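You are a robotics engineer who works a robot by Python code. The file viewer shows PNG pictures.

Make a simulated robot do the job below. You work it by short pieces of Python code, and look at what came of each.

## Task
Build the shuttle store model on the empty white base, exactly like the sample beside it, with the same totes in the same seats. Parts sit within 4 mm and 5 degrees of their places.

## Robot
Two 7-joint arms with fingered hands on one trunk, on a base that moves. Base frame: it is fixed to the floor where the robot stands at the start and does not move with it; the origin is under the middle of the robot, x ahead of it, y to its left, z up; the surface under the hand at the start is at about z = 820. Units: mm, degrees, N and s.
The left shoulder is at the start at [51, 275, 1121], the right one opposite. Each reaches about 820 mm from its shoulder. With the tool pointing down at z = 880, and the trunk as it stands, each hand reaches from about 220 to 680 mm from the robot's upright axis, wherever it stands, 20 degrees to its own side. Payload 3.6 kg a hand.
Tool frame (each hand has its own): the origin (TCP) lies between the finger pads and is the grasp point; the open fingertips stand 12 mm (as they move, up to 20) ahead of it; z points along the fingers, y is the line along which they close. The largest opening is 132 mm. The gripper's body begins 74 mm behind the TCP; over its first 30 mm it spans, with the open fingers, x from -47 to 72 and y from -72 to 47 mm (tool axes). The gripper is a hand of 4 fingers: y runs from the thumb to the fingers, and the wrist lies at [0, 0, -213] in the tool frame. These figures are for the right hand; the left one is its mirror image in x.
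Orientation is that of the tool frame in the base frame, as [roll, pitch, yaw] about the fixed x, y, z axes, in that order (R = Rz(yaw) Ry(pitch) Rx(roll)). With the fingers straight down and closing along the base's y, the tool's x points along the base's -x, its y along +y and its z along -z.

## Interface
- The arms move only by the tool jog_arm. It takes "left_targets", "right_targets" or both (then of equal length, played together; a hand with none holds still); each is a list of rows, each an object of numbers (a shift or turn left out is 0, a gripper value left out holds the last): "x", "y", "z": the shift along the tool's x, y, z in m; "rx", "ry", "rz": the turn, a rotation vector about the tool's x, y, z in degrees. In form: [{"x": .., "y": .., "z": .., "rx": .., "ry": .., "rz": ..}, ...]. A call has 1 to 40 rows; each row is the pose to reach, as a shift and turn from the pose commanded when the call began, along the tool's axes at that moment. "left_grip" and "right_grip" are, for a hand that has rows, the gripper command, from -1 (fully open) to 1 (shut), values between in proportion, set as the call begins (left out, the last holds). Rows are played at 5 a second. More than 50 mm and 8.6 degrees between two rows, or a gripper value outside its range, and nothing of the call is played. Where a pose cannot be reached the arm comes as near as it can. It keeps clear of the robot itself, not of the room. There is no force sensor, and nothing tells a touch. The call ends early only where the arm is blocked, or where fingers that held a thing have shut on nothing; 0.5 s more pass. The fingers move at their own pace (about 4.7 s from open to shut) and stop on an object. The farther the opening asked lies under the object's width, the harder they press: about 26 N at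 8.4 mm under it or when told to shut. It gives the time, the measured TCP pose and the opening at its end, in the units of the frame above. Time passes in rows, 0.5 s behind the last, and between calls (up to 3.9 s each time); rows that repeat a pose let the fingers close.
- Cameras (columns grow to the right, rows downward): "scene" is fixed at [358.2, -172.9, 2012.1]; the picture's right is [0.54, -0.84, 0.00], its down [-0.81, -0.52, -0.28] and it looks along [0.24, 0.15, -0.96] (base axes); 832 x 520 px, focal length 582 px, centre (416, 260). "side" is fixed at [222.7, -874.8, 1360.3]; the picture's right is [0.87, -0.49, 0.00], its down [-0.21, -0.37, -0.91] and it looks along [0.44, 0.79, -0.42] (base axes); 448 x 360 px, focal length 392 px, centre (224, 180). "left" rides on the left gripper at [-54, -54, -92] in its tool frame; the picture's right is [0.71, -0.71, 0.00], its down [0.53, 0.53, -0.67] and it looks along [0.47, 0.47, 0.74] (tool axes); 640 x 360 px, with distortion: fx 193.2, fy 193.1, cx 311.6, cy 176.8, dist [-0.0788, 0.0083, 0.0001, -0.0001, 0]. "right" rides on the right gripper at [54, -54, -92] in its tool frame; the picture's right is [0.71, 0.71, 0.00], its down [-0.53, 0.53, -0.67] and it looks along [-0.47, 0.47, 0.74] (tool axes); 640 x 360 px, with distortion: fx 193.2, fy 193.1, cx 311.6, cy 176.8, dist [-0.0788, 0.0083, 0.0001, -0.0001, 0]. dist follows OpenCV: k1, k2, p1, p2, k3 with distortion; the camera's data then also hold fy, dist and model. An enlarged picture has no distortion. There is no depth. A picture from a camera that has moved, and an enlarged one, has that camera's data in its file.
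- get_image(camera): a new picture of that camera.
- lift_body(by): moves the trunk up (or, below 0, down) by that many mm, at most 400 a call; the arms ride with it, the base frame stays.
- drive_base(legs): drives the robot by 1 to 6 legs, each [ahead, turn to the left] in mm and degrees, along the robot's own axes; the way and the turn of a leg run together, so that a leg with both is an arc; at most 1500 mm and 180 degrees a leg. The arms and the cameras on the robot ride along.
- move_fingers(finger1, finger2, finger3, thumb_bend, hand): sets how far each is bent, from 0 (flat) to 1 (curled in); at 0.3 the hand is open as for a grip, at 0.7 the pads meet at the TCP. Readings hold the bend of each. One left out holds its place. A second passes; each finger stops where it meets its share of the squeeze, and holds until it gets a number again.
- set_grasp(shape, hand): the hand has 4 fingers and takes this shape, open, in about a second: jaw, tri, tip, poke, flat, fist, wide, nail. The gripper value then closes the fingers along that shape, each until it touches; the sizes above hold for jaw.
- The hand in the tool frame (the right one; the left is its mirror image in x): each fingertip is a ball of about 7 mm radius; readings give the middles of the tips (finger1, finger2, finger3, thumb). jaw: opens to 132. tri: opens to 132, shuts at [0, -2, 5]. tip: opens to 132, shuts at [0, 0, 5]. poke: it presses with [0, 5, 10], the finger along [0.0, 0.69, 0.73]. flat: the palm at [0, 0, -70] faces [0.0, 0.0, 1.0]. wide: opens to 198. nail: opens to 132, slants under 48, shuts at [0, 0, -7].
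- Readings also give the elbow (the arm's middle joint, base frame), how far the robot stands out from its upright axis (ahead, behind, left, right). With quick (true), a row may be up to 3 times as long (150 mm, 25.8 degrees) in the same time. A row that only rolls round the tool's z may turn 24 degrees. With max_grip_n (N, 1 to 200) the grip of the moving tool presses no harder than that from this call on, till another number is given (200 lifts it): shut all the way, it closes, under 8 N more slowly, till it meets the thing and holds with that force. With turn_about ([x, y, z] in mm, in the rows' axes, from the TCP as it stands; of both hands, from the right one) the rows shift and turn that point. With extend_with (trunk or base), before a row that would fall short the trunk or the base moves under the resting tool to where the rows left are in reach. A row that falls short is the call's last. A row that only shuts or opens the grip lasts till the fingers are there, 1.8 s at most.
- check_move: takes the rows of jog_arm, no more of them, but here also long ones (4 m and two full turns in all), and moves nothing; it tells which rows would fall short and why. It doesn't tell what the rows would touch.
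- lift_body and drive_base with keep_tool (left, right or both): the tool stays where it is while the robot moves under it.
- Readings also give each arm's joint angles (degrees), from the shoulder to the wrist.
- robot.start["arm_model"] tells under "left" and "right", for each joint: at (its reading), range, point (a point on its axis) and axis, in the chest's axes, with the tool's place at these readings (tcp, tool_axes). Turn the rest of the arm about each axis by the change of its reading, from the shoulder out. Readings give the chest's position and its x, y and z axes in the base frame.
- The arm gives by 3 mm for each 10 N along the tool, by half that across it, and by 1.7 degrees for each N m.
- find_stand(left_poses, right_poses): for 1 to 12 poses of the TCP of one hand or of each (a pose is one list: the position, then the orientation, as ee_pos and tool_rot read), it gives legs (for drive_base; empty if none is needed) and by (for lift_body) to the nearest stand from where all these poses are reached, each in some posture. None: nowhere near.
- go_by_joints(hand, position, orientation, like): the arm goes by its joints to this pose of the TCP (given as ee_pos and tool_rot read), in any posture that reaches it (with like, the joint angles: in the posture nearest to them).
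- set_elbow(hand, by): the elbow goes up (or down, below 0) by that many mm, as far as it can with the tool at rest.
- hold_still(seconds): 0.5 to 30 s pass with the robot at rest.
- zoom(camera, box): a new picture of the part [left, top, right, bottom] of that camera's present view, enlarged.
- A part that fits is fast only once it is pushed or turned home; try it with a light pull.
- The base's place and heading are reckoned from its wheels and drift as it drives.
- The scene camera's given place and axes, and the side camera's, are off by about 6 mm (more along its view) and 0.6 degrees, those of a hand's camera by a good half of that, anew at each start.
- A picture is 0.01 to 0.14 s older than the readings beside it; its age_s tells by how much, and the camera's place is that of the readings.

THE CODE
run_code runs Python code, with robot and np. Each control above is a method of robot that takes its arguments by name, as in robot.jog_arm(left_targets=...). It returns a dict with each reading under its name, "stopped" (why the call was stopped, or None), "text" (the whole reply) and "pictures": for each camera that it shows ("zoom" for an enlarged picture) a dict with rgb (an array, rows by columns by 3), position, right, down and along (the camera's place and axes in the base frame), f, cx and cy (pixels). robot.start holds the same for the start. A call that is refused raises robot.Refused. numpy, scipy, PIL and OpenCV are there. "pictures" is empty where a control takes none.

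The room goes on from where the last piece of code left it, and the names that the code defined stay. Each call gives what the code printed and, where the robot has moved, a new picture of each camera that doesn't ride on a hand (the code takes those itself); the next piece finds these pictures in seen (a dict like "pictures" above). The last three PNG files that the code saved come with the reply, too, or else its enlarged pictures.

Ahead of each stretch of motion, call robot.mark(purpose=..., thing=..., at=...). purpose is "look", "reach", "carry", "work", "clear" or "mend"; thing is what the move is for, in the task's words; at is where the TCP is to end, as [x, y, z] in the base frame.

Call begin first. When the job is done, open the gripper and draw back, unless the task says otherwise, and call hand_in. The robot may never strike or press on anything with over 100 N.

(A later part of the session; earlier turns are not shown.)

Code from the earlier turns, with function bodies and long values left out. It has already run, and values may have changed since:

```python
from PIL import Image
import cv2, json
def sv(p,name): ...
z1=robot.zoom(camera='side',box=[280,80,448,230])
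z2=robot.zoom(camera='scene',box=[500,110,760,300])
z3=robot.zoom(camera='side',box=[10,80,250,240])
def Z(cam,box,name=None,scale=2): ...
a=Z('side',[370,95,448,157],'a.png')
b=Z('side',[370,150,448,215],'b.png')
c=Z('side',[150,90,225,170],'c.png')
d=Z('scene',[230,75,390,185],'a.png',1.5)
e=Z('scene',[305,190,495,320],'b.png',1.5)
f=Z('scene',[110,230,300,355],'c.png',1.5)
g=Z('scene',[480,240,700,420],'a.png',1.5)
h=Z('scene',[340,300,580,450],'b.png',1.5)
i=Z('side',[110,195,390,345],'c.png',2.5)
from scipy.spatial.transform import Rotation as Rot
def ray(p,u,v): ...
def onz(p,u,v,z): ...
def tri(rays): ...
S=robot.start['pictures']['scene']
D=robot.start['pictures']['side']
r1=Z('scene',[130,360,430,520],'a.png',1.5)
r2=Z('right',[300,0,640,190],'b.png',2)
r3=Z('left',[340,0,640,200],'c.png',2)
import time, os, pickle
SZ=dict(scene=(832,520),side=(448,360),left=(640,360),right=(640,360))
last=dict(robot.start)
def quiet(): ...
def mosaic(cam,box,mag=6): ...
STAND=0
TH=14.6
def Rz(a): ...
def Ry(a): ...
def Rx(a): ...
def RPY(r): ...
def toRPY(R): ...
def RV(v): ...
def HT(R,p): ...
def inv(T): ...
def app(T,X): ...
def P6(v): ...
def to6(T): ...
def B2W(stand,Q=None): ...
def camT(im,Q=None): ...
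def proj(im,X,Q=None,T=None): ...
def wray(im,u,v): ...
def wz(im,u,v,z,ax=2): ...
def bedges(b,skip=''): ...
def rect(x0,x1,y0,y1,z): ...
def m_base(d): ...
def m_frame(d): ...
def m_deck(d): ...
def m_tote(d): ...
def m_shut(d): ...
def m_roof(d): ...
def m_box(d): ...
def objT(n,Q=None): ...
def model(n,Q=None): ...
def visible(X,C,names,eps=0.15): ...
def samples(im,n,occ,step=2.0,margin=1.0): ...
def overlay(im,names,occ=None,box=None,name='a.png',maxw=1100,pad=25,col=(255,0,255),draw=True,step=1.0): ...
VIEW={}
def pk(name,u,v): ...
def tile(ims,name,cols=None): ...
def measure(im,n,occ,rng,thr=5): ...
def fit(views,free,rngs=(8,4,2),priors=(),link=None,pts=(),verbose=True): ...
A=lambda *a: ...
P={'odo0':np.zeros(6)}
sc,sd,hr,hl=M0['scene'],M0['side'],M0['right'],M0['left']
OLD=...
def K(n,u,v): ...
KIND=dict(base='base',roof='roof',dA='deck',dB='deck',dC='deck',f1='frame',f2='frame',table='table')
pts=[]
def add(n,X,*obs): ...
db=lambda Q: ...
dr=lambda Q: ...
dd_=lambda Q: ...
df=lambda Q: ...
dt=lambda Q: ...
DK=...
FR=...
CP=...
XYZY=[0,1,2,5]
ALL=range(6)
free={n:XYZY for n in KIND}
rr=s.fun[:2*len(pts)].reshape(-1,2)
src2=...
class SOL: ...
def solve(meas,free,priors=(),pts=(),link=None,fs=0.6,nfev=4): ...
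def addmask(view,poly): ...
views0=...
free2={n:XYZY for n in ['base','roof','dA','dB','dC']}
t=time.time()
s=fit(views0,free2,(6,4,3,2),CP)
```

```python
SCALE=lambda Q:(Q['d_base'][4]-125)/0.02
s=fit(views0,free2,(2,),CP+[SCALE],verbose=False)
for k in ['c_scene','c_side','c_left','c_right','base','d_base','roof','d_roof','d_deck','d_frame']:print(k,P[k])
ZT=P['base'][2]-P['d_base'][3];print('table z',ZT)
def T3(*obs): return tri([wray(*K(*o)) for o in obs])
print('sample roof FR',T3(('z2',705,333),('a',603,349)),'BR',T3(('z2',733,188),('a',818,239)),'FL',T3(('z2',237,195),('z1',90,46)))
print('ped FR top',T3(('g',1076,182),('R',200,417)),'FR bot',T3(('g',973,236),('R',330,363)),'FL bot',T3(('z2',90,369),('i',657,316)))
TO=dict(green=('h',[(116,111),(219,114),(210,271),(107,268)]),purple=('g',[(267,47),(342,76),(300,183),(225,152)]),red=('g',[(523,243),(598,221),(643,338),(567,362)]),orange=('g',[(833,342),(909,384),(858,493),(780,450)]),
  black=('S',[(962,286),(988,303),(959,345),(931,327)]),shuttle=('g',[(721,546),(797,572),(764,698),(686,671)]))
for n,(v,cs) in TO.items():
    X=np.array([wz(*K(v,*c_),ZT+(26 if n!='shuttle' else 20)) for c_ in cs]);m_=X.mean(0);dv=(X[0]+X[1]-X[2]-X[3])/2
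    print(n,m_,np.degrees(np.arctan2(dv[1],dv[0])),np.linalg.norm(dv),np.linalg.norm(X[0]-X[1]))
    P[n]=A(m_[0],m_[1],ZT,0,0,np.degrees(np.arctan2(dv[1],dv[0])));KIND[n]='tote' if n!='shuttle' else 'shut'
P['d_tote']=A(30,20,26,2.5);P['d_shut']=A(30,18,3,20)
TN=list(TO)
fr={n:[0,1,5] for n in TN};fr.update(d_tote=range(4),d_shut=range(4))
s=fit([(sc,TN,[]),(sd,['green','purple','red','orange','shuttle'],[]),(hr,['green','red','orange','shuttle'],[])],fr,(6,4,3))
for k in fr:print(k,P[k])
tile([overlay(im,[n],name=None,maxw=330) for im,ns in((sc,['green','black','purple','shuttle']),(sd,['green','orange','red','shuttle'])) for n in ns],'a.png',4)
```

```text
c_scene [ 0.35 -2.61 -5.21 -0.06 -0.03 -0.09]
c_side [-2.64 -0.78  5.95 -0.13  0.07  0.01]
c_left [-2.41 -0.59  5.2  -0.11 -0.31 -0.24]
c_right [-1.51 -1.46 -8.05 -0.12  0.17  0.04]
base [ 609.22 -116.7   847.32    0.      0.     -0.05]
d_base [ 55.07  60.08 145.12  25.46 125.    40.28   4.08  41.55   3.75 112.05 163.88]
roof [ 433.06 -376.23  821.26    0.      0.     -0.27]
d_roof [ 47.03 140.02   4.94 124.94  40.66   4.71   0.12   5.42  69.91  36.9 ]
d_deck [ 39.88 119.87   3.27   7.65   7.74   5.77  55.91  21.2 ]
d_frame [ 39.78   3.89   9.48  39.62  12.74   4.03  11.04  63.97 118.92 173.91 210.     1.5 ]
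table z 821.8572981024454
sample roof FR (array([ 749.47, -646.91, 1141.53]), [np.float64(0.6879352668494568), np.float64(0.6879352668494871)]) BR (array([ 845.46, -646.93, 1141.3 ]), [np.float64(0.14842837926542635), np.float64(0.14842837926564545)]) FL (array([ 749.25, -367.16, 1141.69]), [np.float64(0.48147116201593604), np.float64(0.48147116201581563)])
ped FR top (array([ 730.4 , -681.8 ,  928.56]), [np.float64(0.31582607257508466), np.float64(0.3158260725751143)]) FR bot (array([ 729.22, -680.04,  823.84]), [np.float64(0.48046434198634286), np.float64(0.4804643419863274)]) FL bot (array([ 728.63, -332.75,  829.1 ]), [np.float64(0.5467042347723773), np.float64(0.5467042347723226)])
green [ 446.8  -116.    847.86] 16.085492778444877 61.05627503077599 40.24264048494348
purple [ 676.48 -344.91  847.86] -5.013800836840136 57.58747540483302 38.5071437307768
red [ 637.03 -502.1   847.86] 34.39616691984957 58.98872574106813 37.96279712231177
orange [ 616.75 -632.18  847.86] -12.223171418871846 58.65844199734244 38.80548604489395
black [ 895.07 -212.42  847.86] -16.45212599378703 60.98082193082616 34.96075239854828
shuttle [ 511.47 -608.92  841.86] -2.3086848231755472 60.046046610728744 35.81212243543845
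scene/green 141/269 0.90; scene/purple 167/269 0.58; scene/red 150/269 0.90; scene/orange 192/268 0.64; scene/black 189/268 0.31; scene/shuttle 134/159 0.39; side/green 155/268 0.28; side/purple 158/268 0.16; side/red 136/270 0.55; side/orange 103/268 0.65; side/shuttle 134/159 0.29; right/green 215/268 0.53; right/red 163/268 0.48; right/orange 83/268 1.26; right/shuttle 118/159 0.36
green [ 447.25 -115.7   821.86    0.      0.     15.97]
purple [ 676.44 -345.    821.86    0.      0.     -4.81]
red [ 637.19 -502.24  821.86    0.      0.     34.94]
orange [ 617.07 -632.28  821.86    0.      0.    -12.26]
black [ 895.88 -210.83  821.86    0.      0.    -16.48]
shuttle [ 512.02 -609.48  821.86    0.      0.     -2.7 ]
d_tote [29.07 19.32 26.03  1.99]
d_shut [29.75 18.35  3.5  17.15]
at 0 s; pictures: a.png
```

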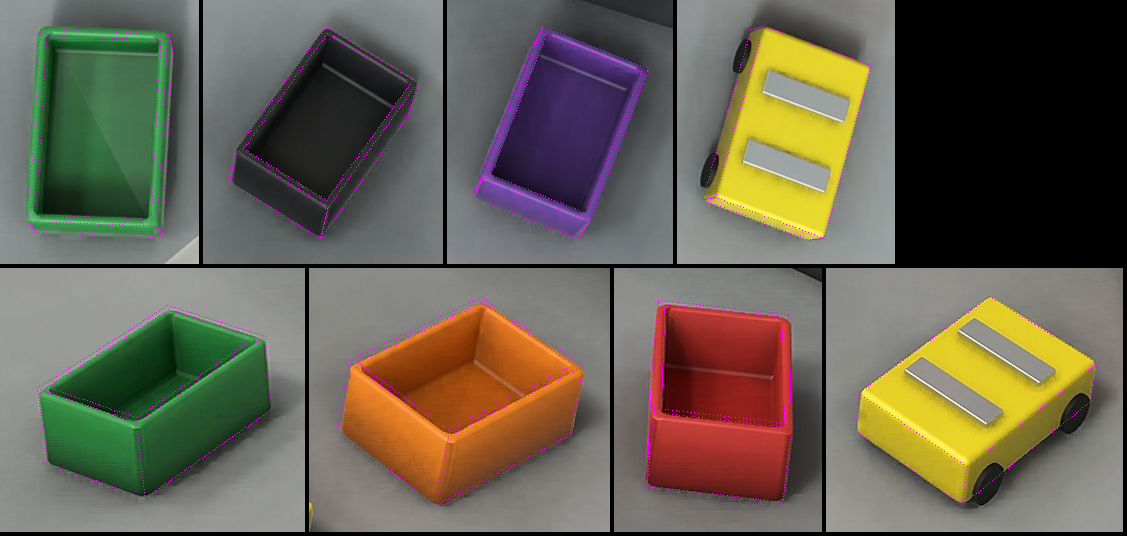

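```python
P['d_tote']=A(29.4,19.4,25,2.2)
sb=A(797.5,-507,953.5,0,0,0)
KIND.update(sbase='base',sroof='roof',sf1='frame',sf2='frame',sd1='deck',sd2='deck',sd3='deck',ped='ped',sred='tote',sgreen='tote',sorange='tote',spurple='tote',sblack='tote',sshut='shut')
zt=1141.5-5+11
P.update(sbase=sb.copy(),sroof=A(797.5,-507,1136.5,0,0,0),sf1=A(797.5,-382,zt,0,0,0),sf2=A(797.5,-632,zt,0,0,0),ped=A(800,-507,928.5,0,0,0),d_ped=A(70,174.5,106))
for k,z_ in (('sd1',174),('sd2',119),('sd3',64)):P[k]=A(797.5,-507,zt-z_,0,0,0)
for k,(dk,y_) in dict(sred=('sd1',84),sgreen=('sd1',-28),sshut=('sd2',28),sorange=('sd2',-84),spurple=('sd3',84),sblack=('sd3',-84)).items(): P[k]=P[dk]+A(0,y_,3.5,0,0,0)
SN=['sbase','sroof','sf1','sf2','sd1','sd2','sd3','ped','sred','sgreen','sshut','sorange','spurple','sblack']
fr={n:XYZY for n in SN};fr['d_ped']=[0,1,2]
s=fit([(sc,SN,[]),(sd,SN,[]),(hr,SN,[])],fr,(6,4,2),verbose=False)
views0+= [(sc,SN[:8],SN),(sd,SN[:8],SN),(hr,SN[:8],SN)]
free2.update({n:XYZY for n in SN[:8]});free2['d_ped']=[0,1,2]
s=fit(views0,free2,(3,2,1.5),CP+[SCALE])
s=fit([(sc,SN[8:],SN),(sd,SN[8:],SN),(hr,SN[8:],SN)],{n:XYZY for n in SN[8:]},(4,2),verbose=False)
for k in SN:print(k,to6(inv(objT('sbase'))@objT(k)))
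for k in ['c_scene','c_side','c_left','c_right','base','sbase','ped','d_ped','d_base','roof','d_roof','d_deck','d_frame','dA','dB','dC','f1','f2']:print(k,P[k])
overlay(sd,[n for n in SN if n!='ped'],name='a.png',maxw=1300)
```

```text
scene/base 687/818 0.12; scene/roof 485/738 0.19; scene/dA 671/1014 0.18; scene/dB 557/730 0.22; scene/dC 476/536 0.28; scene/f1 689/798 0.29; scene/f2 710/848 0.38; side/base 796/819 0.11; side/roof 716/737 0.09; side/dA 976/987 0.32; side/dB 969/987 0.35; side/dC 937/983 0.30; side/f1 626/685 0.19; side/f2 512/547 0.19; right/base 632/744 0.16; right/roof 609/678 0.14; left/dA 736/1008 0.31; left/dB 656/976 0.34; left/dC 537/1012 0.22; left/f1 500/760 0.37; scene/sbase 300/306 0.07; scene/sroof 645/692 0.10; scene/sf1 450/591 0.49; scene/sf2 274/355 0.38; scene/sd1 194/322 0.85; scene/sd2 247/323 0.32; scene/sd3 86/313 0.32; scene/ped 291/436 0.50; side/sbase 339/372 0.11; side/sroof 538/583 0.08; side/sf1 403/482 0.11; side/sf2 695/761 0.26; side/sd1 526/637 0.34; side/sd2 516/654 0.29; side/sd3 506/634 0.27; side/ped 356/429 0.16; right/sbase 280/292 0.17; right/sroof 433/495 0.18; right/sf1 636/772 0.24; right/sf2 268/301 0.20; right/sd1 460/648 0.45; right/sd2 429/655 0.42; right/sd3 417/634 0.34; right/ped 140/172 0.11
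sbase [0. 0. 0. 0. 0. 0.]
sroof [ -0.02  -0.06 178.87   0.     0.    -0.  ]
sf1 [  0.09 124.96 189.89   0.     0.    -0.03]
sf2 [   0.07 -124.96  189.89    0.      0.      0.01]
sd1 [ 0.17  0.36 16.49  0.    0.   -0.  ]
sd2 [-0.14  0.32 71.6   0.    0.   -0.01]
sd3 [ -1.71  -0.18 127.05   0.     0.     0.  ]
ped [  0.5    0.14 -27.65   0.     0.     0.04]
sred [ 0.51 83.95 19.83  0.    0.    0.38]
sgreen [  0.52 -28.05  19.66   0.     0.    -0.07]
sshut [ 1.45 27.98 76.02  0.    0.    0.02]
sorange [  0.54 -84.13  74.72   0.     0.    -0.42]
spurple [  0.64  84.   129.99   0.     0.     0.15]
sblack [  0.75 -83.91 129.96   0.     0.     0.09]
c_scene [ 0.31 -4.26 -5.03 -0.16 -0.04 -0.1 ]
c_side [-2.75 -0.95  5.6  -0.16  0.06  0.03]
c_left [-2.15 -0.67  5.36 -0.12 -0.28 -0.22]
c_right [-1.44 -1.59 -8.13 -0.09  0.18  0.05]
base [ 608.84 -116.75  847.04    0.      0.     -0.03]
sbase [ 798.45 -506.84  957.01    0.      0.     -0.05]
ped [ 798.94 -506.69  929.36    0.      0.     -0.  ]
d_ped [ 69.63 174.57 107.93]
d_base [ 55.04  60.06 145.05  25.64 125.    40.25   4.08  41.72   3.78 112.02 163.87]
roof [ 432.7  -376.35  820.96    0.      0.     -0.27]
d_roof [ 47.05 140.02   5.1  124.96  40.65   4.72   0.14   5.43  69.84  36.96]
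d_deck [ 39.8  119.87   3.52   8.31   7.6    6.03  55.94  21.24]
d_frame [ 39.76   3.94   9.37  39.59  12.84   3.75  11.13  64.12 119.14 174.18 210.     1.5 ]
dA [388.96 242.74 851.96   0.     0.    -0.03]
dB [523.91 242.73 851.88   0.     0.    -0.04]
dC [659.04 243.76 851.48   0.     0.    -0.05]
f1 [ 799.19  179.46 1036.83   -1.66    0.     -0.01]
f2 [ 799.12  109.46 1036.86   -1.7     0.08   -0.06]
a.png origin 1707 134 scale 1.187
at 0 s; pictures: a.png
```

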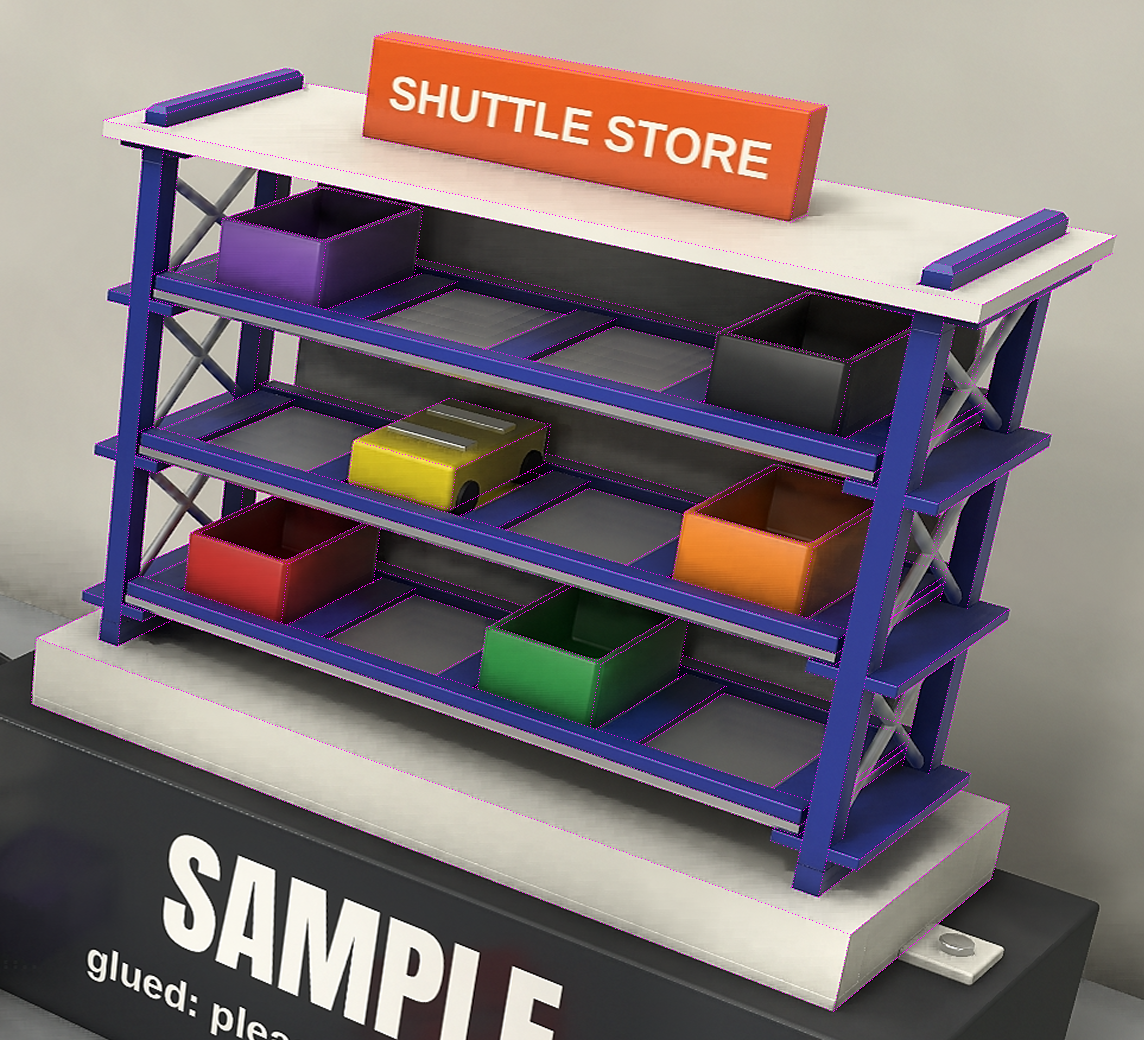

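```python
P['d_frame'][10]=214
def around(im,X,r_,names=(),w=500,occ=None,**k):
    uv,z=proj(im,np.array(X,float));rr=r_*im['f']/z
    return overlay(im,list(names),occ=occ,box=[uv[0]-rr,uv[1]-rr*0.8,uv[0]+rr,uv[1]+rr*0.8],name=None,maxw=w,**k)
tile([around(sc,app(objT('f2'),[-40,0,-205]),22,[],450),around(sc,app(objT('f2'),[-40,0,-205]),22,['f2'],450),around(hl,app(objT('f1'),[-40,0,-195]),22,[],450),
      around(sc,app(objT('base'),[30,125,0]),22,[],450),around(hr,app(objT('base'),[0,-125,0]),45,[],450),around(sd,app(objT('dA'),[-35,-115,5]),15,['dA'],450)],'a.png',3)
print('wire anchor L',T3(('r1',712,393),('r2',270,231)))
print('estop',T3(('r1',893,533),('r2',211,115)))
print('base FL corner',T3(('r1',686,242),('r2',246,306)))
print('head',T3(('r1',383,547),('r2',945,307)),T3(('r1',587,628),('r2',791,133)))
pz=robot.zoom(camera='right',box=[440,0,640,112])['pictures']['zoom'];pz.update(cam='right',stand=0)
pl=robot.zoom(camera='left',box=[430,60,640,178])['pictures']['zoom'];pl.update(cam='left',stand=0)
tile([pz['rgb'],pl['rgb']],'b.png');OLD['pz']=(pz,1);OLD['pl']=(pl,1)
overlay(sd,[],box=[0,550,1300,1800],name='c.png',maxw=700)
```

```text
wire anchor L (array([203.38,  67.7 , 223.64]), [np.float64(0.14105562772358593), np.float64(0.1410556277235489)])
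estop (array([155.4 , -88.64, 236.22]), [np.float64(0.6916304740698352), np.float64(0.6916304740698374)])
base FL corner (array([293.02, 152.49,  89.43]), [np.float64(1.9711673186899255), np.float64(1.97116731868989)])
head (array([ 157.95,   21.97, 1030.1 ]), [np.float64(1.3227052699338715), np.float64(1.3227052699339992)]) (array([ 151.63,  -57.81, 1002.13]), [np.float64(2.132330339711204), np.float64(2.1323303397112383)])
c.png origin 0 550 scale 0.448
at 0 s; pictures: a.png, b.png, c.png
```

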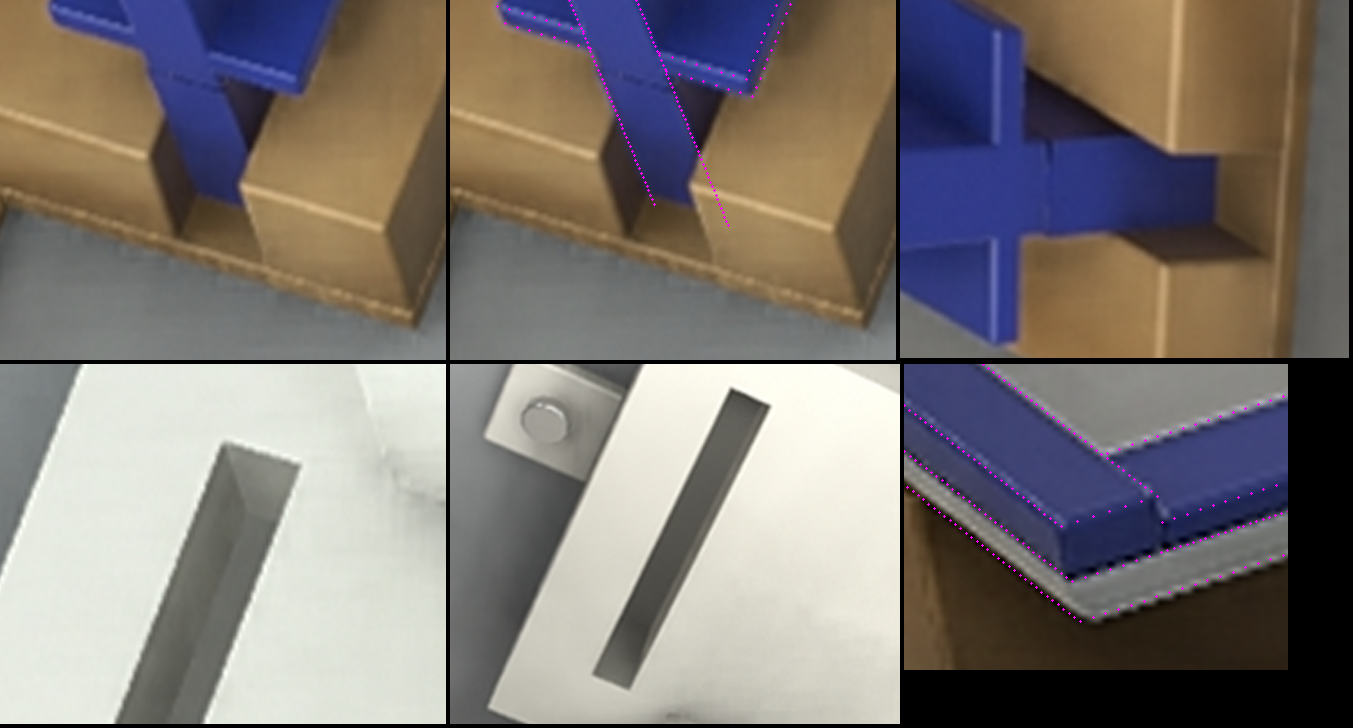

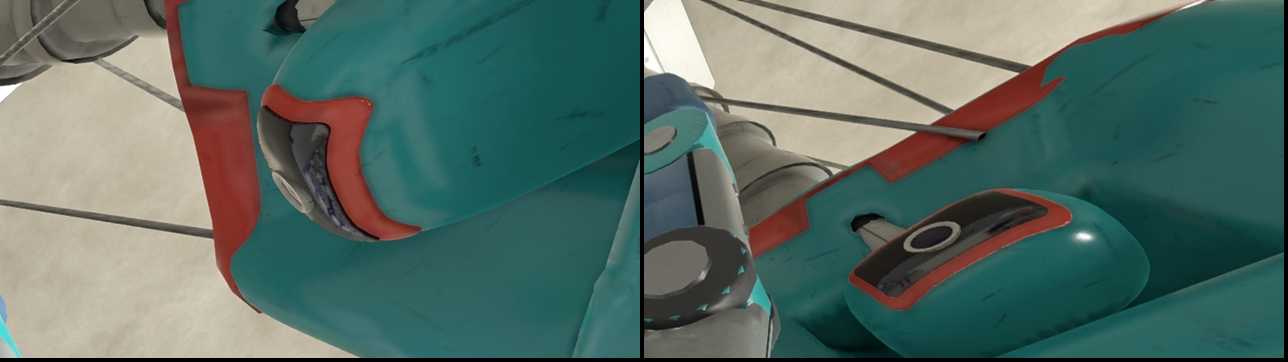

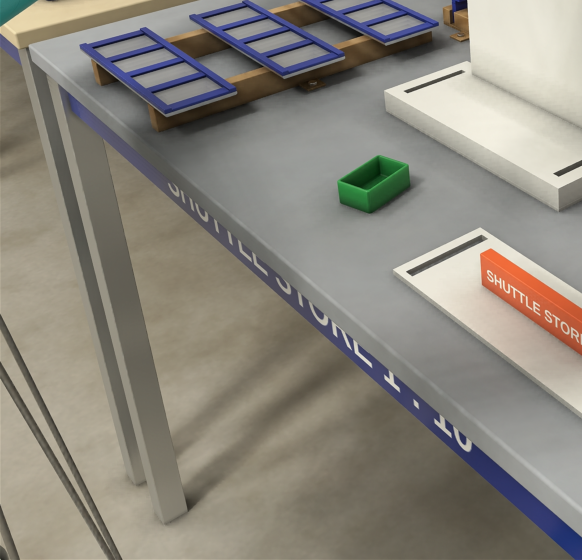

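```python
def plane(v,p,q):
    o,d1=wray(*K(v,*p));_,d2=wray(*K(v,*q));n=np.cross(d1,d2);n/=np.linalg.norm(n);return n,n@o
def lineat(pl_,z):
    Aa=np.array([p[0][:2] for p in pl_]);bb=np.array([p[1]-p[0][2]*z for p in pl_]);x=np.linalg.lstsq(Aa,bb,rcond=None)[0];return Rz(TH)@np.r_[x,z]
wA=[plane('r1',(712,395),(315,487)),plane('r2',(270,231),(727,301))]
wB=[plane('r1',(712,395),(678,778)),plane('r2',(272,229),(548,0)),plane('pl',(702-644,98),(985-644,135))]
for z in(224,740,820,900):print('wires (robot frame)',lineat(wA,z),lineat(wB,z))
o,dv=wray(*K('pl',985-644,135));n,cc=wB[0];print('wire B end',Rz(TH)@(o+dv*(cc-n@o)/(n@dv)))
for nm,o1,o2 in (('red notch',(246,91),(887,183)),('neck hole',(281,18),(868,220)),('lens',(292,193),(932,237))):
    X,e_=T3(('pz',*o1),('pl',o2[0]-644,o2[1]));print(nm,Rz(TH)@X,e_)
X,e_=T3(('pz',246,91),('pl',808-644,226));print('red notch2',Rz(TH)@X,e_)
# slot depth, foot
def crop_pt(im,X,r_,w,u,v):
    uv,z=proj(im,np.array(X,float));rr=r_*im['f']/z;l,t,r,b=int(uv[0]-rr),int(uv[1]-rr*.8),int(uv[0]+rr),int(uv[1]+rr*.8);s=min(w/(r-l),w*.8/(b-t),6);return im,(u+.5)/s+l-.5,(v+.5)/s+t-.5
def onplane(n,p,ax,val):
    o,dv=wray(*p);Ti=inv(objT(n));o=app(Ti,o);dv=Ti[:3,:3]@dv;return o+dv*(val-o[ax])/dv[ax]
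print('slot floor',onplane('base',crop_pt(sc,app(objT('base'),[30,125,0]),22,450,248,513-364),0,40.4))
print('foot',onplane('f2',crop_pt(sc,app(objT('f2'),[-40,0,-205]),22,450,198,194),0,-40),onplane('f1',crop_pt(hl,app(objT('f1'),[-40,0,-195]),22,450,1216-900,227),0,-40))
print('foot step',onplane('f1',crop_pt(hl,app(objT('f1'),[-40,0,-195]),22,450,1049-900,190),0,-40))
P['table'][2]=821;fr={'table':[0,1,5],'d_table':[0,1]}
solve([],fr,[],[p for p in pts if p[1]=='table']);print(P['table'],P['d_table'])
for nm,o in dict(railR_front=[('a0',207,668)]).items():pass
print('rail R top edges',wz(*K('f',880,290),851.5),wz(*K('f',925,303),851.5),'rail L',wz(*K('f',442,146),851.5),wz(*K('f',484,158),851.5))
print('holder top',[wz(*K('d',*p),839) for p in((451,610),(782,710),(882,463))])
```

```text
wires (robot frame) [184.87 109.99 224.  ] [180.4  116.29 224.  ]
wires (robot frame) [110.19 152.26 740.  ] [133.43 -24.57 740.  ]
wires (robot frame) [ 98.61 158.81 820.  ] [126.14 -46.41 820.  ]
wires (robot frame) [ 87.03 165.37 900.  ] [118.86 -68.25 900.  ]
wire B end [115.91 -74.32 919.12]
red notch [143.78  -0.49 950.39] [np.float64(8.85480854206792), np.float64(8.85480854206797)]
neck hole [ 98.83   0.97 923.32] [np.float64(1.194481133712899), np.float64(1.1944811337128929)]
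lens [ 166.52   21.88 1016.21] [np.float64(0.36360244672384795), np.float64(0.36360244672380154)]
red notch2 [107.23  31.74 907.94] [np.float64(0.9741953846790903), np.float64(0.9741953846791704)]
slot floor [ 40.4  129.2  -22.53]
foot [ -40.      3.95 -209.83] [ -40.      4.62 -210.57]
foot step [ -40.      0.11 -182.17]
[ 679.54 -117.11  821.      0.      0.      0.03] [347.65 622.52  30.  ]
rail R top edges [483.   171.18 851.5 ] [483.52 155.29 851.5 ] rail L [483.39 330.09 851.5 ] [483.93 314.96 851.5 ]
holder top [array([756.58, 195.  , 839.  ]), array([756.93,  84.82, 839.  ]), array([846.31,  84.42, 839.  ])]
at 0 s; pictures: none, as the robot has not moved
```

```python
P['d_frame'][10]=212
src3=r'''
AM=robot.start['arm_model']
def chestT(r=None):
    r=r or last;R=np.array(r['chest axes']).T;u,s,vt=np.linalg.svd(R);return HT(u@vt,r['chest position'])
def rodr(ax,a):
    Kk=np.array([[0,-ax[2],ax[1]],[ax[2],0,-ax[0]],[-ax[1],ax[0],0]]);return np.eye(3)+np.sin(a)*Kk+(1-np.cos(a))*Kk@Kk
AMn={h:dict(at=np.array(m['at']),pt=np.array(m['point']),ax=np.array(m['axis'])/np.linalg.norm(m['axis'],axis=1)[:,None],rg=np.array(m['range']),T=HT(Rot.from_matrix(np.array(m['tool_axes']).T).as_matrix(),m['tcp'])) for h,m in AM.items()}
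def fk(h,q):
    m=AMn[h];R=np.eye(3);t=np.zeros(3);ps=[];axs=[]
    for k in range(7):
        ps.append(R@m['pt'][k]+t);axs.append(R@m['ax'][k])
        Rk=rodr(m['ax'][k],np.radians(q[k]-m['at'][k]));t=t+R@(m['pt'][k]-Rk@m['pt'][k]);R=R@Rk
    return HT(R,t)@m['T'],np.array(ps),np.array(axs)
def rlog(R): return cv2.Rodrigues(R)[0].ravel()
def ik(h,Tc,q0,it=40,mg=1.0):
    q=np.array(q0,float);rg=AMn[h]['rg']
    for n in range(it):
        T,ps,axs=fk(h,q);e=np.r_[Tc[:3,3]-T[:3,3],300*rlog(Tc[:3,:3]@T[:3,:3].T)];en=np.linalg.norm(e)
        if en<0.3:break
        J=np.vstack([np.cross(axs,T[:3,3]-ps).T,300*axs.T]);e=e*min(1,120/en);act=np.ones(7)
        for _ in range(3):
            Ja=J*act;dq=np.degrees(Ja.T@np.linalg.solve(Ja@Ja.T+100*np.eye(6),e))
            bad=((q+dq>rg[:,1]-mg)&(dq>0)&(q>rg[:,1]-mg-0.01))|((q+dq<rg[:,0]+mg)&(dq<0)&(q<rg[:,0]+mg+0.01))
            if not bad.any():break
            act[bad]=0
        q=np.clip(q+dq,rg[:,0]+mg,rg[:,1]-mg)
    return q,en,ps
def toolB(h,r=None):
    r=r or last;return HT(RPY(r[h+'_tool_rot']),r[h+'_ee_pos'])
def toolW(h,r=None): return B2W(STAND)@toolB(h,r)
def down(p,yaw=0,tilt=0,tdir=0):
    # yaw 0: closing along table y; tilt: the fingers lean to point toward direction tdir
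    return HT(Rz(tdir)@Ry(-tilt)@Rz(-tdir)@Rz(yaw)@np.diag([-1.,1,-1]),p)
def rowof(T0,T):
    D_=inv(T0)@T;v=np.degrees(Rot.from_matrix(D_[:3,:3]).as_rotvec());p=D_[:3,3]/1000
    return dict(x=float(p[0]),y=float(p[1]),z=float(p[2]),rx=float(v[0]),ry=float(v[1]),rz=float(v[2]))
def baseT(r=None):
    x,y,a=(r or last)['robot x, y, heading'];return HT(Rz(a),[x,y,0])
def standT(st): return HT(Rz(st[2]),[st[0],st[1],st[3]])
def chk(h,Ts,st=None):
    M=inv(B2W(STAND)) if st is None else baseT()@inv(standT(st))
    return robot.check_move(**{h+'_targets':[rowof(toolB(h),M@T) for T in Ts]})
'''
open('kit.py','a').write(src3);exec(src3)
for h_ in('left','right'):
    T,ps,axs=fk(h_,last[h_+'_joint angles']);print(to6(chestT()@T),app(chestT(),ps[[1,3,5]]),np.linalg.norm(ps[3]-ps[1]),np.linalg.norm(ps[5]-ps[3]))
t=time.time()
r=chk('left',[down([447,-116,950],0),down([447,-116,840],16),down([389,215,950],0),down([389,215,870],0)]);print(time.time()-t,r.keys(),r['text'])
st=(160,60,30,100)
r=chk('right',[down([617,-632,950],0),down([617,-632,840],-12),down([617,-632,950],-12),down([500,-117,950],0),down([524,159,950],0),down([659,327,950],0),down([659,327,870],0)],st);print(time.time()-t,r['text'])
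```

```text
[ 460.61  228.53 1181.93 -179.9    -0.01  179.95] [[  51.17  275.3  1120.63]
 [ 290.15  421.07 1261.46]
 [ 460.61  228.92 1394.81]] 313.3593783271504 289.4211009993052
[ 396.11 -134.29 1171.29  179.96   -0.05  179.98] [[  50.28 -273.1  1122.78]
 [ 291.37 -386.4  1287.82]
 [ 396.29 -134.43 1384.17]] 313.36708323609776 289.4598059987849
0.11107802391052246 dict_keys(['stopped', 'text', 'every row is in reach', 'left fingertips at the last pose, as now bent (base frame)', 'pictures']) every row is in reach
left fingertips at the last pose, as now bent (base frame): [[393.0, 324.0, 866.0], [304.0, 377.0, 866.0], [251.0, 288.0, 866.0], [340.0, 235.0, 866.0]]
0.7549715042114258 right hand would fall short: row 2, 4, 5, 6, 7 (row 2: joint 2, 3 at its end (1 is at the shoulder); short by 26.0 mm and 3.0 degrees; another posture of the arm reaches the last pose; with extend_with the robot looks for a place from which the rows are in reach)
right fingertips at the last pose, as now bent (base frame): [[504.0, 14.0, 767.0], [602.0, 40.0, 767.0], [628.0, -59.0, 767.0], [529.0, -86.0, 767.0]]
at 0 s; pictures: scene, side
```

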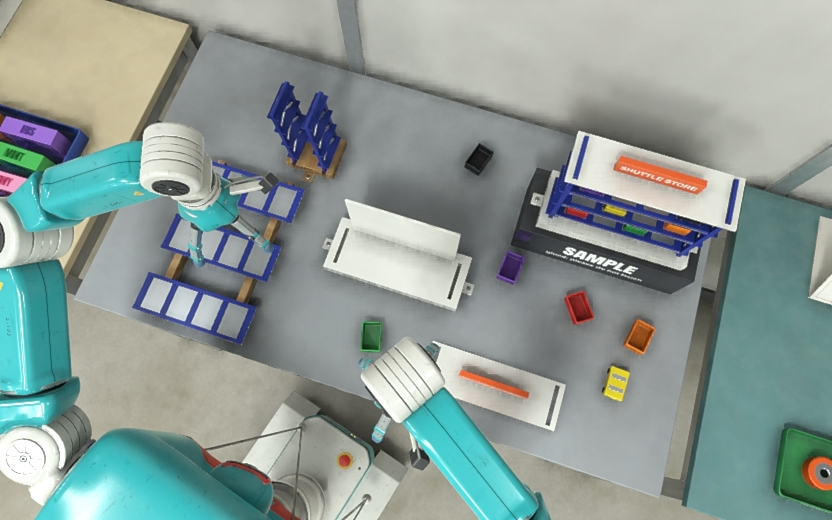

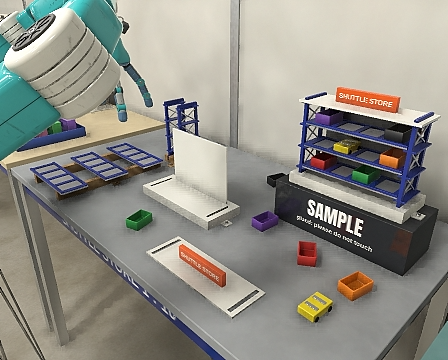

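```python
t=time.time()
xs=np.arange(100,701,50);ys=np.arange(350,-901,-50)
RM={}
def reachmap(z,tilt=0,yaw=0):
    G=np.zeros((len(xs),len(ys)),int)
    for a_,x in enumerate(xs):
        for b_,y in enumerate(ys):
            td=np.degrees(np.arctan2(y+275,x-51));T=down([x,y,z],yaw+30+td*0.5,tilt,td);w=app(T,[0,0,-213])
            if np.linalg.norm(w-[51,-275,1121])>650: continue
            r=robot.check_move(right_targets=[rowof(toolB('right'),T)])
            G[a_,b_]=2 if r.get('every row is in reach') else (1 if 'another posture' in r['text'] else 0)
    return G
for z in(860,740,1040):
    RM[z]=G=reachmap(z);print('z',z,time.time()-t);print('    '+''.join('%5d'%y for y in ys[::2]).replace('     ','  '))
    for x,row in zip(xs[::-1],G[::-1]):print('%4d'%x,' '.join('.o#'[v] for v in row))
```

```text
z 860 48.84552073478699
      350  250  150   50  -50 -150 -250 -350 -450 -550 -650 -750 -850
 700 . . . . . . . . . . . . . . . . . . . . . . . . . .
 650 . . . . . . . . . . . . . . . . . . . . . . . . . .
 600 . . . . . . . . . . . . . . . . . . . . . . . . . .
 550 . . . . . . . . . . . . . . . . . . . . . . . . . .
 500 . . . . . . . . . . . . . . . . . . . . . . . . . .
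 450 . . . . . . . . . . . . . . . . . . . . . . . . . .
 400 . . . . . . . . . . . . . . . . . . . . . . . . . .
 350 . . . . . . . . . . . . . . . . . . . . . . . . . .
 300 . . . . . . . . . . . . . . . . . . . . . . . . . .
 250 . . . . . . . . . . . . . . o . . . . . . . . . . .
 200 . . . . . . . . . . . . . . . . . . . . . . . . . .
 150 . . . . . . . . . . . . . . . . . o . . . . . . . .
 100 . . . . . . . . . . . . . . . . . o o o . . . . . .
z 740 97.40594410896301
      350  250  150   50  -50 -150 -250 -350 -450 -550 -650 -750 -850
 700 . . . . . . . . . . . . . . . . . . . . . . . . . .
 650 . . . . . . . . . . . . . . . . . . . . . . . . . .
 600 . . . . . . . . . . . . . . . . . . . . . . . . . .
 550 . . . . . . . . . . . . . . . . . . . . . . . . . .
 500 . . . . . . . . . . . . . . . . . . . . . . . . . .
 450 . . . . . . . . . . . . . . . . . . . . . . . . . .
 400 . . . . . . . . . . . . . . . . . . . . . . . . . .
 350 . . . . . . . . . . . . . . . . . . . . . . . . . .
 300 . . . . . . . . . . . . . . . . . . . . . . . . . .
 250 . . . . . . . . . . . . . . . . . . . . . . . . . .
 200 . . . . . . . . . . . . . . . o o . . . . . . . . .
 150 . . . . . . . . . . . . . . . o o o . . . . . . . .
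 100 . . . . . . . . . . . . . . . . o o o . . . . . . .
z 1040 142.76613354682922
      350  250  150   50  -50 -150 -250 -350 -450 -550 -650 -750 -850
 700 . . . . . . . . . . . . . . . . . . . . . . . . . .
 650 . . . . . . . . . . . . . . . . . . . . . . . . . .
 600 . . . . . . . . . . . . . . . . . . . . . . . . . .
 550 . . . . . . . . . . . . . . . . . . . . . . . . . .
 500 . . . . . . . . . . . . . . . . . . . . . . . . . .
 450 . . . . . . . . . . . . . . . . . . . . . . . . . .
 400 . . . . . . . . . . . . . . . . . . . . . . . . . .
 350 . . . . . . . . . . . . . . . . . . . . . . . . . .
 300 . . . . . . . . . . . . . . . . . . . . . . . . . .
 250 . . . . . . . . . . . . . . . . . . . . . . . . . .
 200 . . . . . . . . . . . o . . . . . . . . . . . . . .
 150 . . . . . . . . . . . . . . . . . . o . . . . . . .
 100 . . . . . . . . . . . . . . . . . o o o o o . . . .
at 0 s; pictures: scene, side
```

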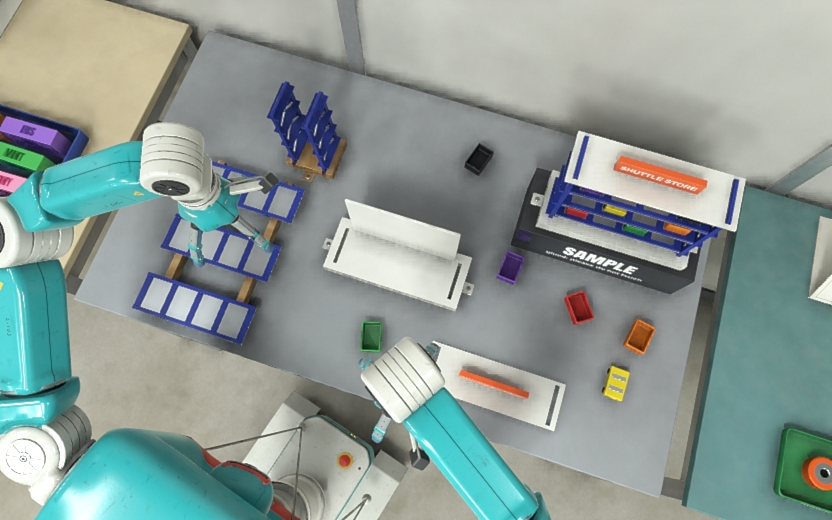

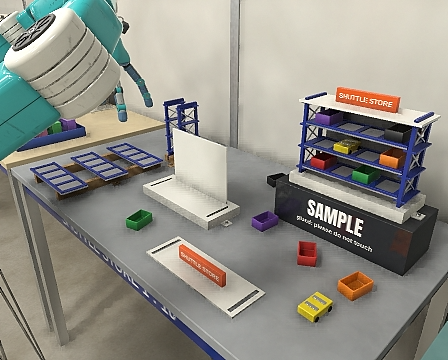

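```python
t=time.time();TX={}
xs=np.arange(100,651,50);ys=np.arange(300,-851,-50)
def reachmap(z,tilt=0,yaw=0):
    G=np.zeros((len(xs),len(ys)),int)
    for a_,x in enumerate(xs):
        for b_,y in enumerate(ys):
            td=np.degrees(np.arctan2(y+275,x-51));T=down([x,y,z],yaw+50+td*0.5,tilt,td);w=app(T,[0,0,-213])
            if np.linalg.norm(w-[51,-275,1121])>630: continue
            r=robot.check_move(right_targets=[rowof(toolB('right'),T)]);TX[(x,y,z)]=r['text'].split('\n')[0]
            G[a_,b_]=2 if 'every row is in reach' in r['text'] else (1 if 'another posture of the arm reaches' in r['text'] else 0)
    return G
for z in(860,740,1040):
    RM[z]=G=reachmap(z);print('z',z,time.time()-t);print('   '+''.join('%4d'%(y/10) for y in ys[::2]))
    for x,row in zip(xs[::-1],G[::-1]):print('%5d'%x,' '.join('.o#'[v] for v in row))
for k in [(250,250,860),(250,150,860),(300,200,860),(250,0,860),(200,-100,860),(250,-300,860),(650,-300,860),(250,200,740)]:print(k,TX.get(k))
```

```text
z 860 38.40507769584656
     30  20  10   0 -10 -20 -30 -40 -50 -60 -70 -80
  650 . . . . . . . . . . # # # # . . . . . . . . . .
  600 . . . . . . . # # # # # # # # # # . . . . . . .
  550 . . . . . . # # # # # # # # # # # # # . . . . .
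  500 . . . . . # # # # # # # # # # # # # # # . . . .
  450 . . . . # # # # # # # # # # # # # # # # # . . .
  400 . . . . # # # # # # # # # # # # # # # # # # . .
  350 . . . . # # # # # # # # # # # # # # # # # # # .
  300 . . . . # # # # # # # # # # # # # # # # # # # .
  250 . . . . # # # # # # . o . o # # # # # # # # # #
  200 . . . . # # . # o . . . . . . # # # # # # # # #
  150 . . . . . . . . . . . . . . . . o # # # # # # #
  100 . . . . . . . . . . . . . . . . o o o # # # # #
z 740 71.56715631484985
     30  20  10   0 -10 -20 -30 -40 -50 -60 -70 -80
  650 . . . . . . . . . . . . . . . . . . . . . . . .
  600 . . . . . . . . # # # # # # # # . . . . . . . .
  550 . . . . . . # # # # # # # # # # # # . . . . . .
  500 . . . . . # # # # # # # # # # # # # # # . . . .
  450 . . . . # # # # # # # # # # # # # # # # # . . .
  400 . . . . # # # # # # # # # # # # # # # # # . . .
  350 . . . . # # # # # # # # # # # # # # # # # # . .
  300 . . . . # # # # # # # # # # # # # # # # # # # .
  250 . . . . # # # # # # # # # # # # # # # # # # # .
  200 . . . . # # # # # # . . . . o o # # # # # # # #
  150 . . . . . . . . . . . . . . o o o # # # # # # #
  100 . . . . . . . . . . . . . . . o o o # # # # # #
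z 1040 104.44942712783813
     30  20  10   0 -10 -20 -30 -40 -50 -60 -70 -80
  650 . . . . . . . . . . . . . . . . . . . . . . . .
  600 . . . . . . . . # # # # # # # # . . . . . . . .
  550 . . . . . . # # # # # # # # # # # # . . . . . .
  500 . . . . . # # # # # # # # # # # # # # # . . . .
  450 . . . . # # # # # # # # # # # # # # # # # . . .
  400 . . . . # # # # # # # # # # # # # # # # # # . .
  350 . . . . # # # # # # # # # # # # # # # # # # . .
  300 . . . . # # # # # # # # # # # # # # # # # # # .
  250 . . . . # # # # # # # # # # # # # # # # # # # .
  200 . . . . . . . . # # o . . # # # # # # # # # # .
  150 . . . . . . . . . . . . . . . # # o # # # # # #
  100 . . . . . . . . . . . . . . . . o o o o o # # #
(250, 250, 860) right hand would fall short: row 1 (row 1: the arm would meet the robot's body; short by 164.0 mm and 27.0 degrees; no clear posture reaches the last pose from here; with extend_with the robot looks for a place from which the rows are in reach)
(250, 150, 860) right hand would fall short: row 1 (row 1: the arm would meet the robot's body; short by 42.0 mm and 8.0 degrees; the last pose is in reach with the trunk moved by -300.0 mm; with extend_with the robot looks for a place from which the rows are in reach)
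(300, 200, 860) right hand would fall short: row 1 (row 1: the arm would meet the robot's body; short by 94.0 mm and 16.0 degrees; no clear posture reaches the last pose from here; it does with the tool turned by [24.0, 18.0, 0.0] degrees about the base axes; with extend_with the robot looks for a place from which the rows are in reach)
(250, 0, 860) every row is in reach
(200, -100, 860) right hand would fall short: row 1 (row 1: the arm would meet the robot's body; short by 8.0 mm and 2.0 degrees; another posture of the arm reaches the last pose; with extend_with the robot looks for a place from which the rows are in reach)
(250, -300, 860) right hand would fall short: row 1 (row 1: joint 4 at its end (1 is at the shoulder); short by 104.0 mm and 13.0 degrees; the last pose is in reach with the trunk moved by 50.0 mm; with extend_with the robot looks for a place from which the rows are in reach)
(650, -300, 860) every row is in reach
(250, 200, 740) right hand would fall short: row 1 (row 1: the arm would meet the robot's body; short by 118.0 mm and 17.0 degrees; no clear posture reaches the last pose from here; it does with the tool turned by [23.0, 19.0, 0.0] degrees about the base axes; with extend_with the robot looks for a place from which the rows are in reach)
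at 0 s; pictures: scene, side
```

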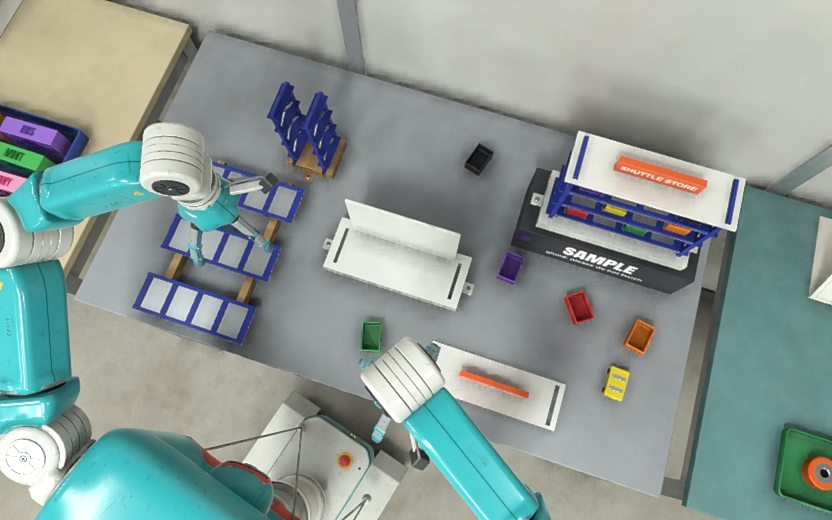

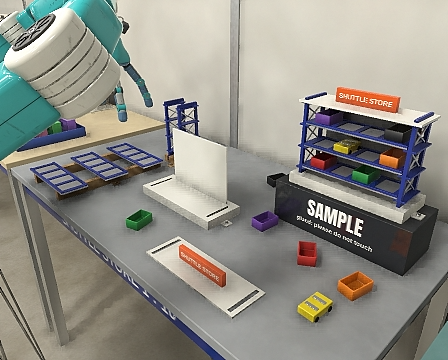

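```python
def seat(dk,k): return app(objT(dk),[0,84-56*(k-1),4])
def short(r):
    t=r['text'].split('\n')[0];return 'ok' if 'every row' in t else t.replace('right hand would fall short: ','').replace(' (1 is at the shoulder)','').split('; with ext')[0][:120]
def tote_path(n,dk,k,yw):
    p=P[n][:3];y=P[n][5]+yw;q=seat(dk,k);Ts=[]
    hi=1090 if n=='black' else 950
    Ts+=[down([p[0]-(60 if n=='black' else 0),p[1],hi],y),down([p[0],p[1],850],y),down([p[0]-(60 if n=='black' else 0),p[1],hi],y)]
    if n!='black':Ts+=[down([570,-300,950],yw),down([570,0,950],yw)]
    Ts+=[down([q[0],q[1],950],yw),down([q[0],q[1],885],yw)];return Ts
t=time.time()
for st in [(165,80,25,100),(170,70,28,100),(170,80,25,160)]:
    print(st)
    for n,dk,k in (('red','dB',1),('shuttle','dA',2),('orange','dA',4),('purple','dC',1),('black','dC',4)):
        print('  ',n,short(chk('right',tote_path(n,dk,k,90),st)))
    print('   roof',short(chk('right',[down([550,-376,1000],45),down([433,-376,900],45),down([433,-376,850],45),down([450,-376,950],45),down([550,-300,1090],45),down([609,-117,1090],45),down([609,-117,1055],45)],st)))
    print('   f1',short(chk('right',[down([799,179,1080],90),down([799,179,1036],90),down([799,179,1110],90),down([609,8,1110],90),down([609,8,1036],90),down([609,-242,1110],90),down([609,-242,1036],90)],st)))
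    print('   deck',short(chk('right',[down([524,243,950],135),down([389,243,868],135),down([389,243,920],135),down([520,-117,890],135),down([585,-117,880],135),down([585,-117,920],135),down([485,-117,920],135),down([485,-117,880],135),down([485,-117,1030],135)],st)))
print(time.time()-t)
```

```text
(165, 80, 25, 100)
   red ok
   shuttle row 1, 2, 3, 4 (row 1: joint 2 at its end; short by 319.0 mm and 24.0 degrees; another posture of the arm reaches the la
   orange ok
   purple ok
   black ok
   roof row 4, 5, 6, 7 (row 4: joint 2 at its end; short by 6.0 mm and 0.0 degrees; another posture of the arm reaches the last 
   f1 ok
   deck row 4, 5, 7, 8, 9 (row 4: joint 4 at its end; short by 155.0 mm and 0.0 degrees; the last pose is in reach with the trun
(170, 70, 28, 100)
   red row 6, 7 (row 6: joint 1, 2 at its end; short by 331.0 mm and 0.0 degrees; another posture of the arm reaches the last p
   shuttle row 1, 2, 3, 4, 5, 6, 7 (row 1: joint 2 at its end; short by 362.0 mm and 26.0 degrees; another posture of the arm reach
   orange row 2, 5, 6, 7 (row 2: joint 2, 3 at its end; short by 16.0 mm and 0.0 degrees; another posture of the arm reaches the l
   purple row 6, 7 (row 6: joint 1, 2 at its end; short by 341.0 mm and 0.0 degrees; another posture of the arm reaches the last p
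   black ok
   roof row 1, 2, 3, 4, 5 (row 1: joint 2 at its end; short by 84.0 mm and 2.0 degrees; another posture of the arm reaches the l
   f1 ok
   deck row 4, 5, 6, 7, 8, 9 (row 4: joint 4 at its end; short by 166.0 mm and 0.0 degrees; the last pose is in reach with the t
(170, 80, 25, 160)
   red ok
   shuttle row 1 (row 1: joint 2 at its end; short by 319.0 mm and 24.0 degrees; another posture of the arm reaches the last pose
   orange ok
   purple ok
   black ok
   roof ok
   f1 ok
   deck row 7, 8, 9 (row 7: joint 4 at its end; short by 47.0 mm and 0.0 degrees; the last pose is in reach with the trunk moved
5.784503698348999
at 0 s; pictures: scene, side
```

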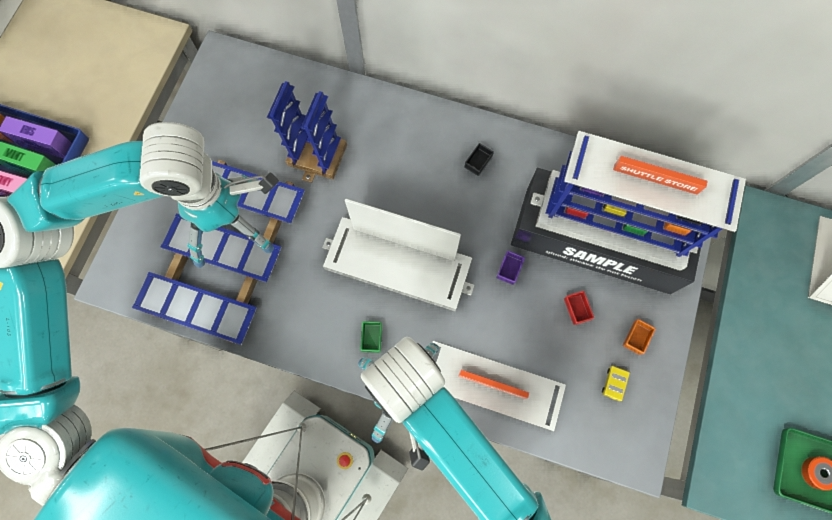

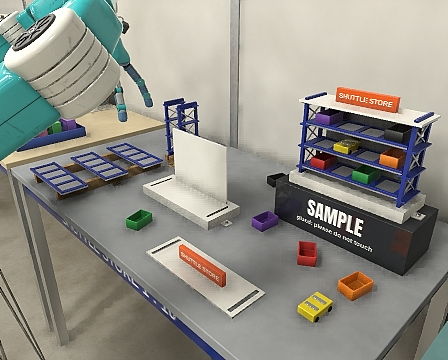

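```python
sd2=mosaic('side',[60,0,175,115]);
TL=toolW('left');TR=toolW('right')
FD=dict(xp=(1,0),yp=(0,1),xm=(-1,0),ym=(0,-1))
CROPS={}
def sheet(name,specs,cols=4,w=360):
    ims=[];CROPS[name]=(specs,cols,w)
    for sp in specs:
        im,X,r_=sp[:3];uv,z=proj(im,np.array(X,float));s=w/(2*r_*im['f']/z)
        M=np.array([[s,0,w/2-uv[0]*s],[0,s,w/2-uv[1]*s]]);o=cv2.warpAffine(im['rgb'],M,(w,w),flags=cv2.INTER_CUBIC)
        if len(sp)>3:
            for n in sp[3]:
                U=samples(im,n,[k for k in sp[3] if isinstance(k,str)],max(0.3,r_/60),0)[2] if isinstance(n,str) else proj(im,np.atleast_2d(n))[0]
                for u in U: cv2.circle(o,tuple(int(round(v)) for v in M@np.r_[u,1]),0 if isinstance(n,str) else 2,(255,0,255),-1)
        ims.append(o)
    while len(ims)%cols: ims.append(np.zeros((w,w,3),np.uint8))
    Image.fromarray(np.vstack([np.hstack(ims[k:k+cols]) for k in range(0,len(ims),cols)])).save(name)
    CROPS[name]=([(sp[0],proj(sp[0],np.array(sp[1],float))[0],w/(2*sp[2]*sp[0]['f']/proj(sp[0],np.array(sp[1],float))[1])) for sp in specs],cols,w)
def sp_(name,u,v):
    specs,cols,w=CROPS[name];im,uv,s=specs[int(v//w)*cols+int(u//w)];return im,uv[0]+(u%w-w/2)/s,uv[1]+(v%w-w/2)/s
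fp=lambda T,k:app(T,[FD[k][0]*67,FD[k][1]*67,-15])
sheet('a.png',[(sc,fp(TL,'xp'),35),(sc,fp(TL,'ym'),35),(sd2,fp(TL,'ym'),35),(sd2,fp(TL,'xm'),35)]+[(hl,fp(TL,k),35) for k in FD],4,380)
sheet('b.png',[(sc,fp(TR,k),30) for k in FD]+[(hr,fp(TR,k),35) for k in FD],4,380)
overlay(sd2,[],name='c.png',maxw=800)
```

```text
c.png origin 0 0 scale 0.928
at 0 s; pictures: a.png, b.png, c.png
```

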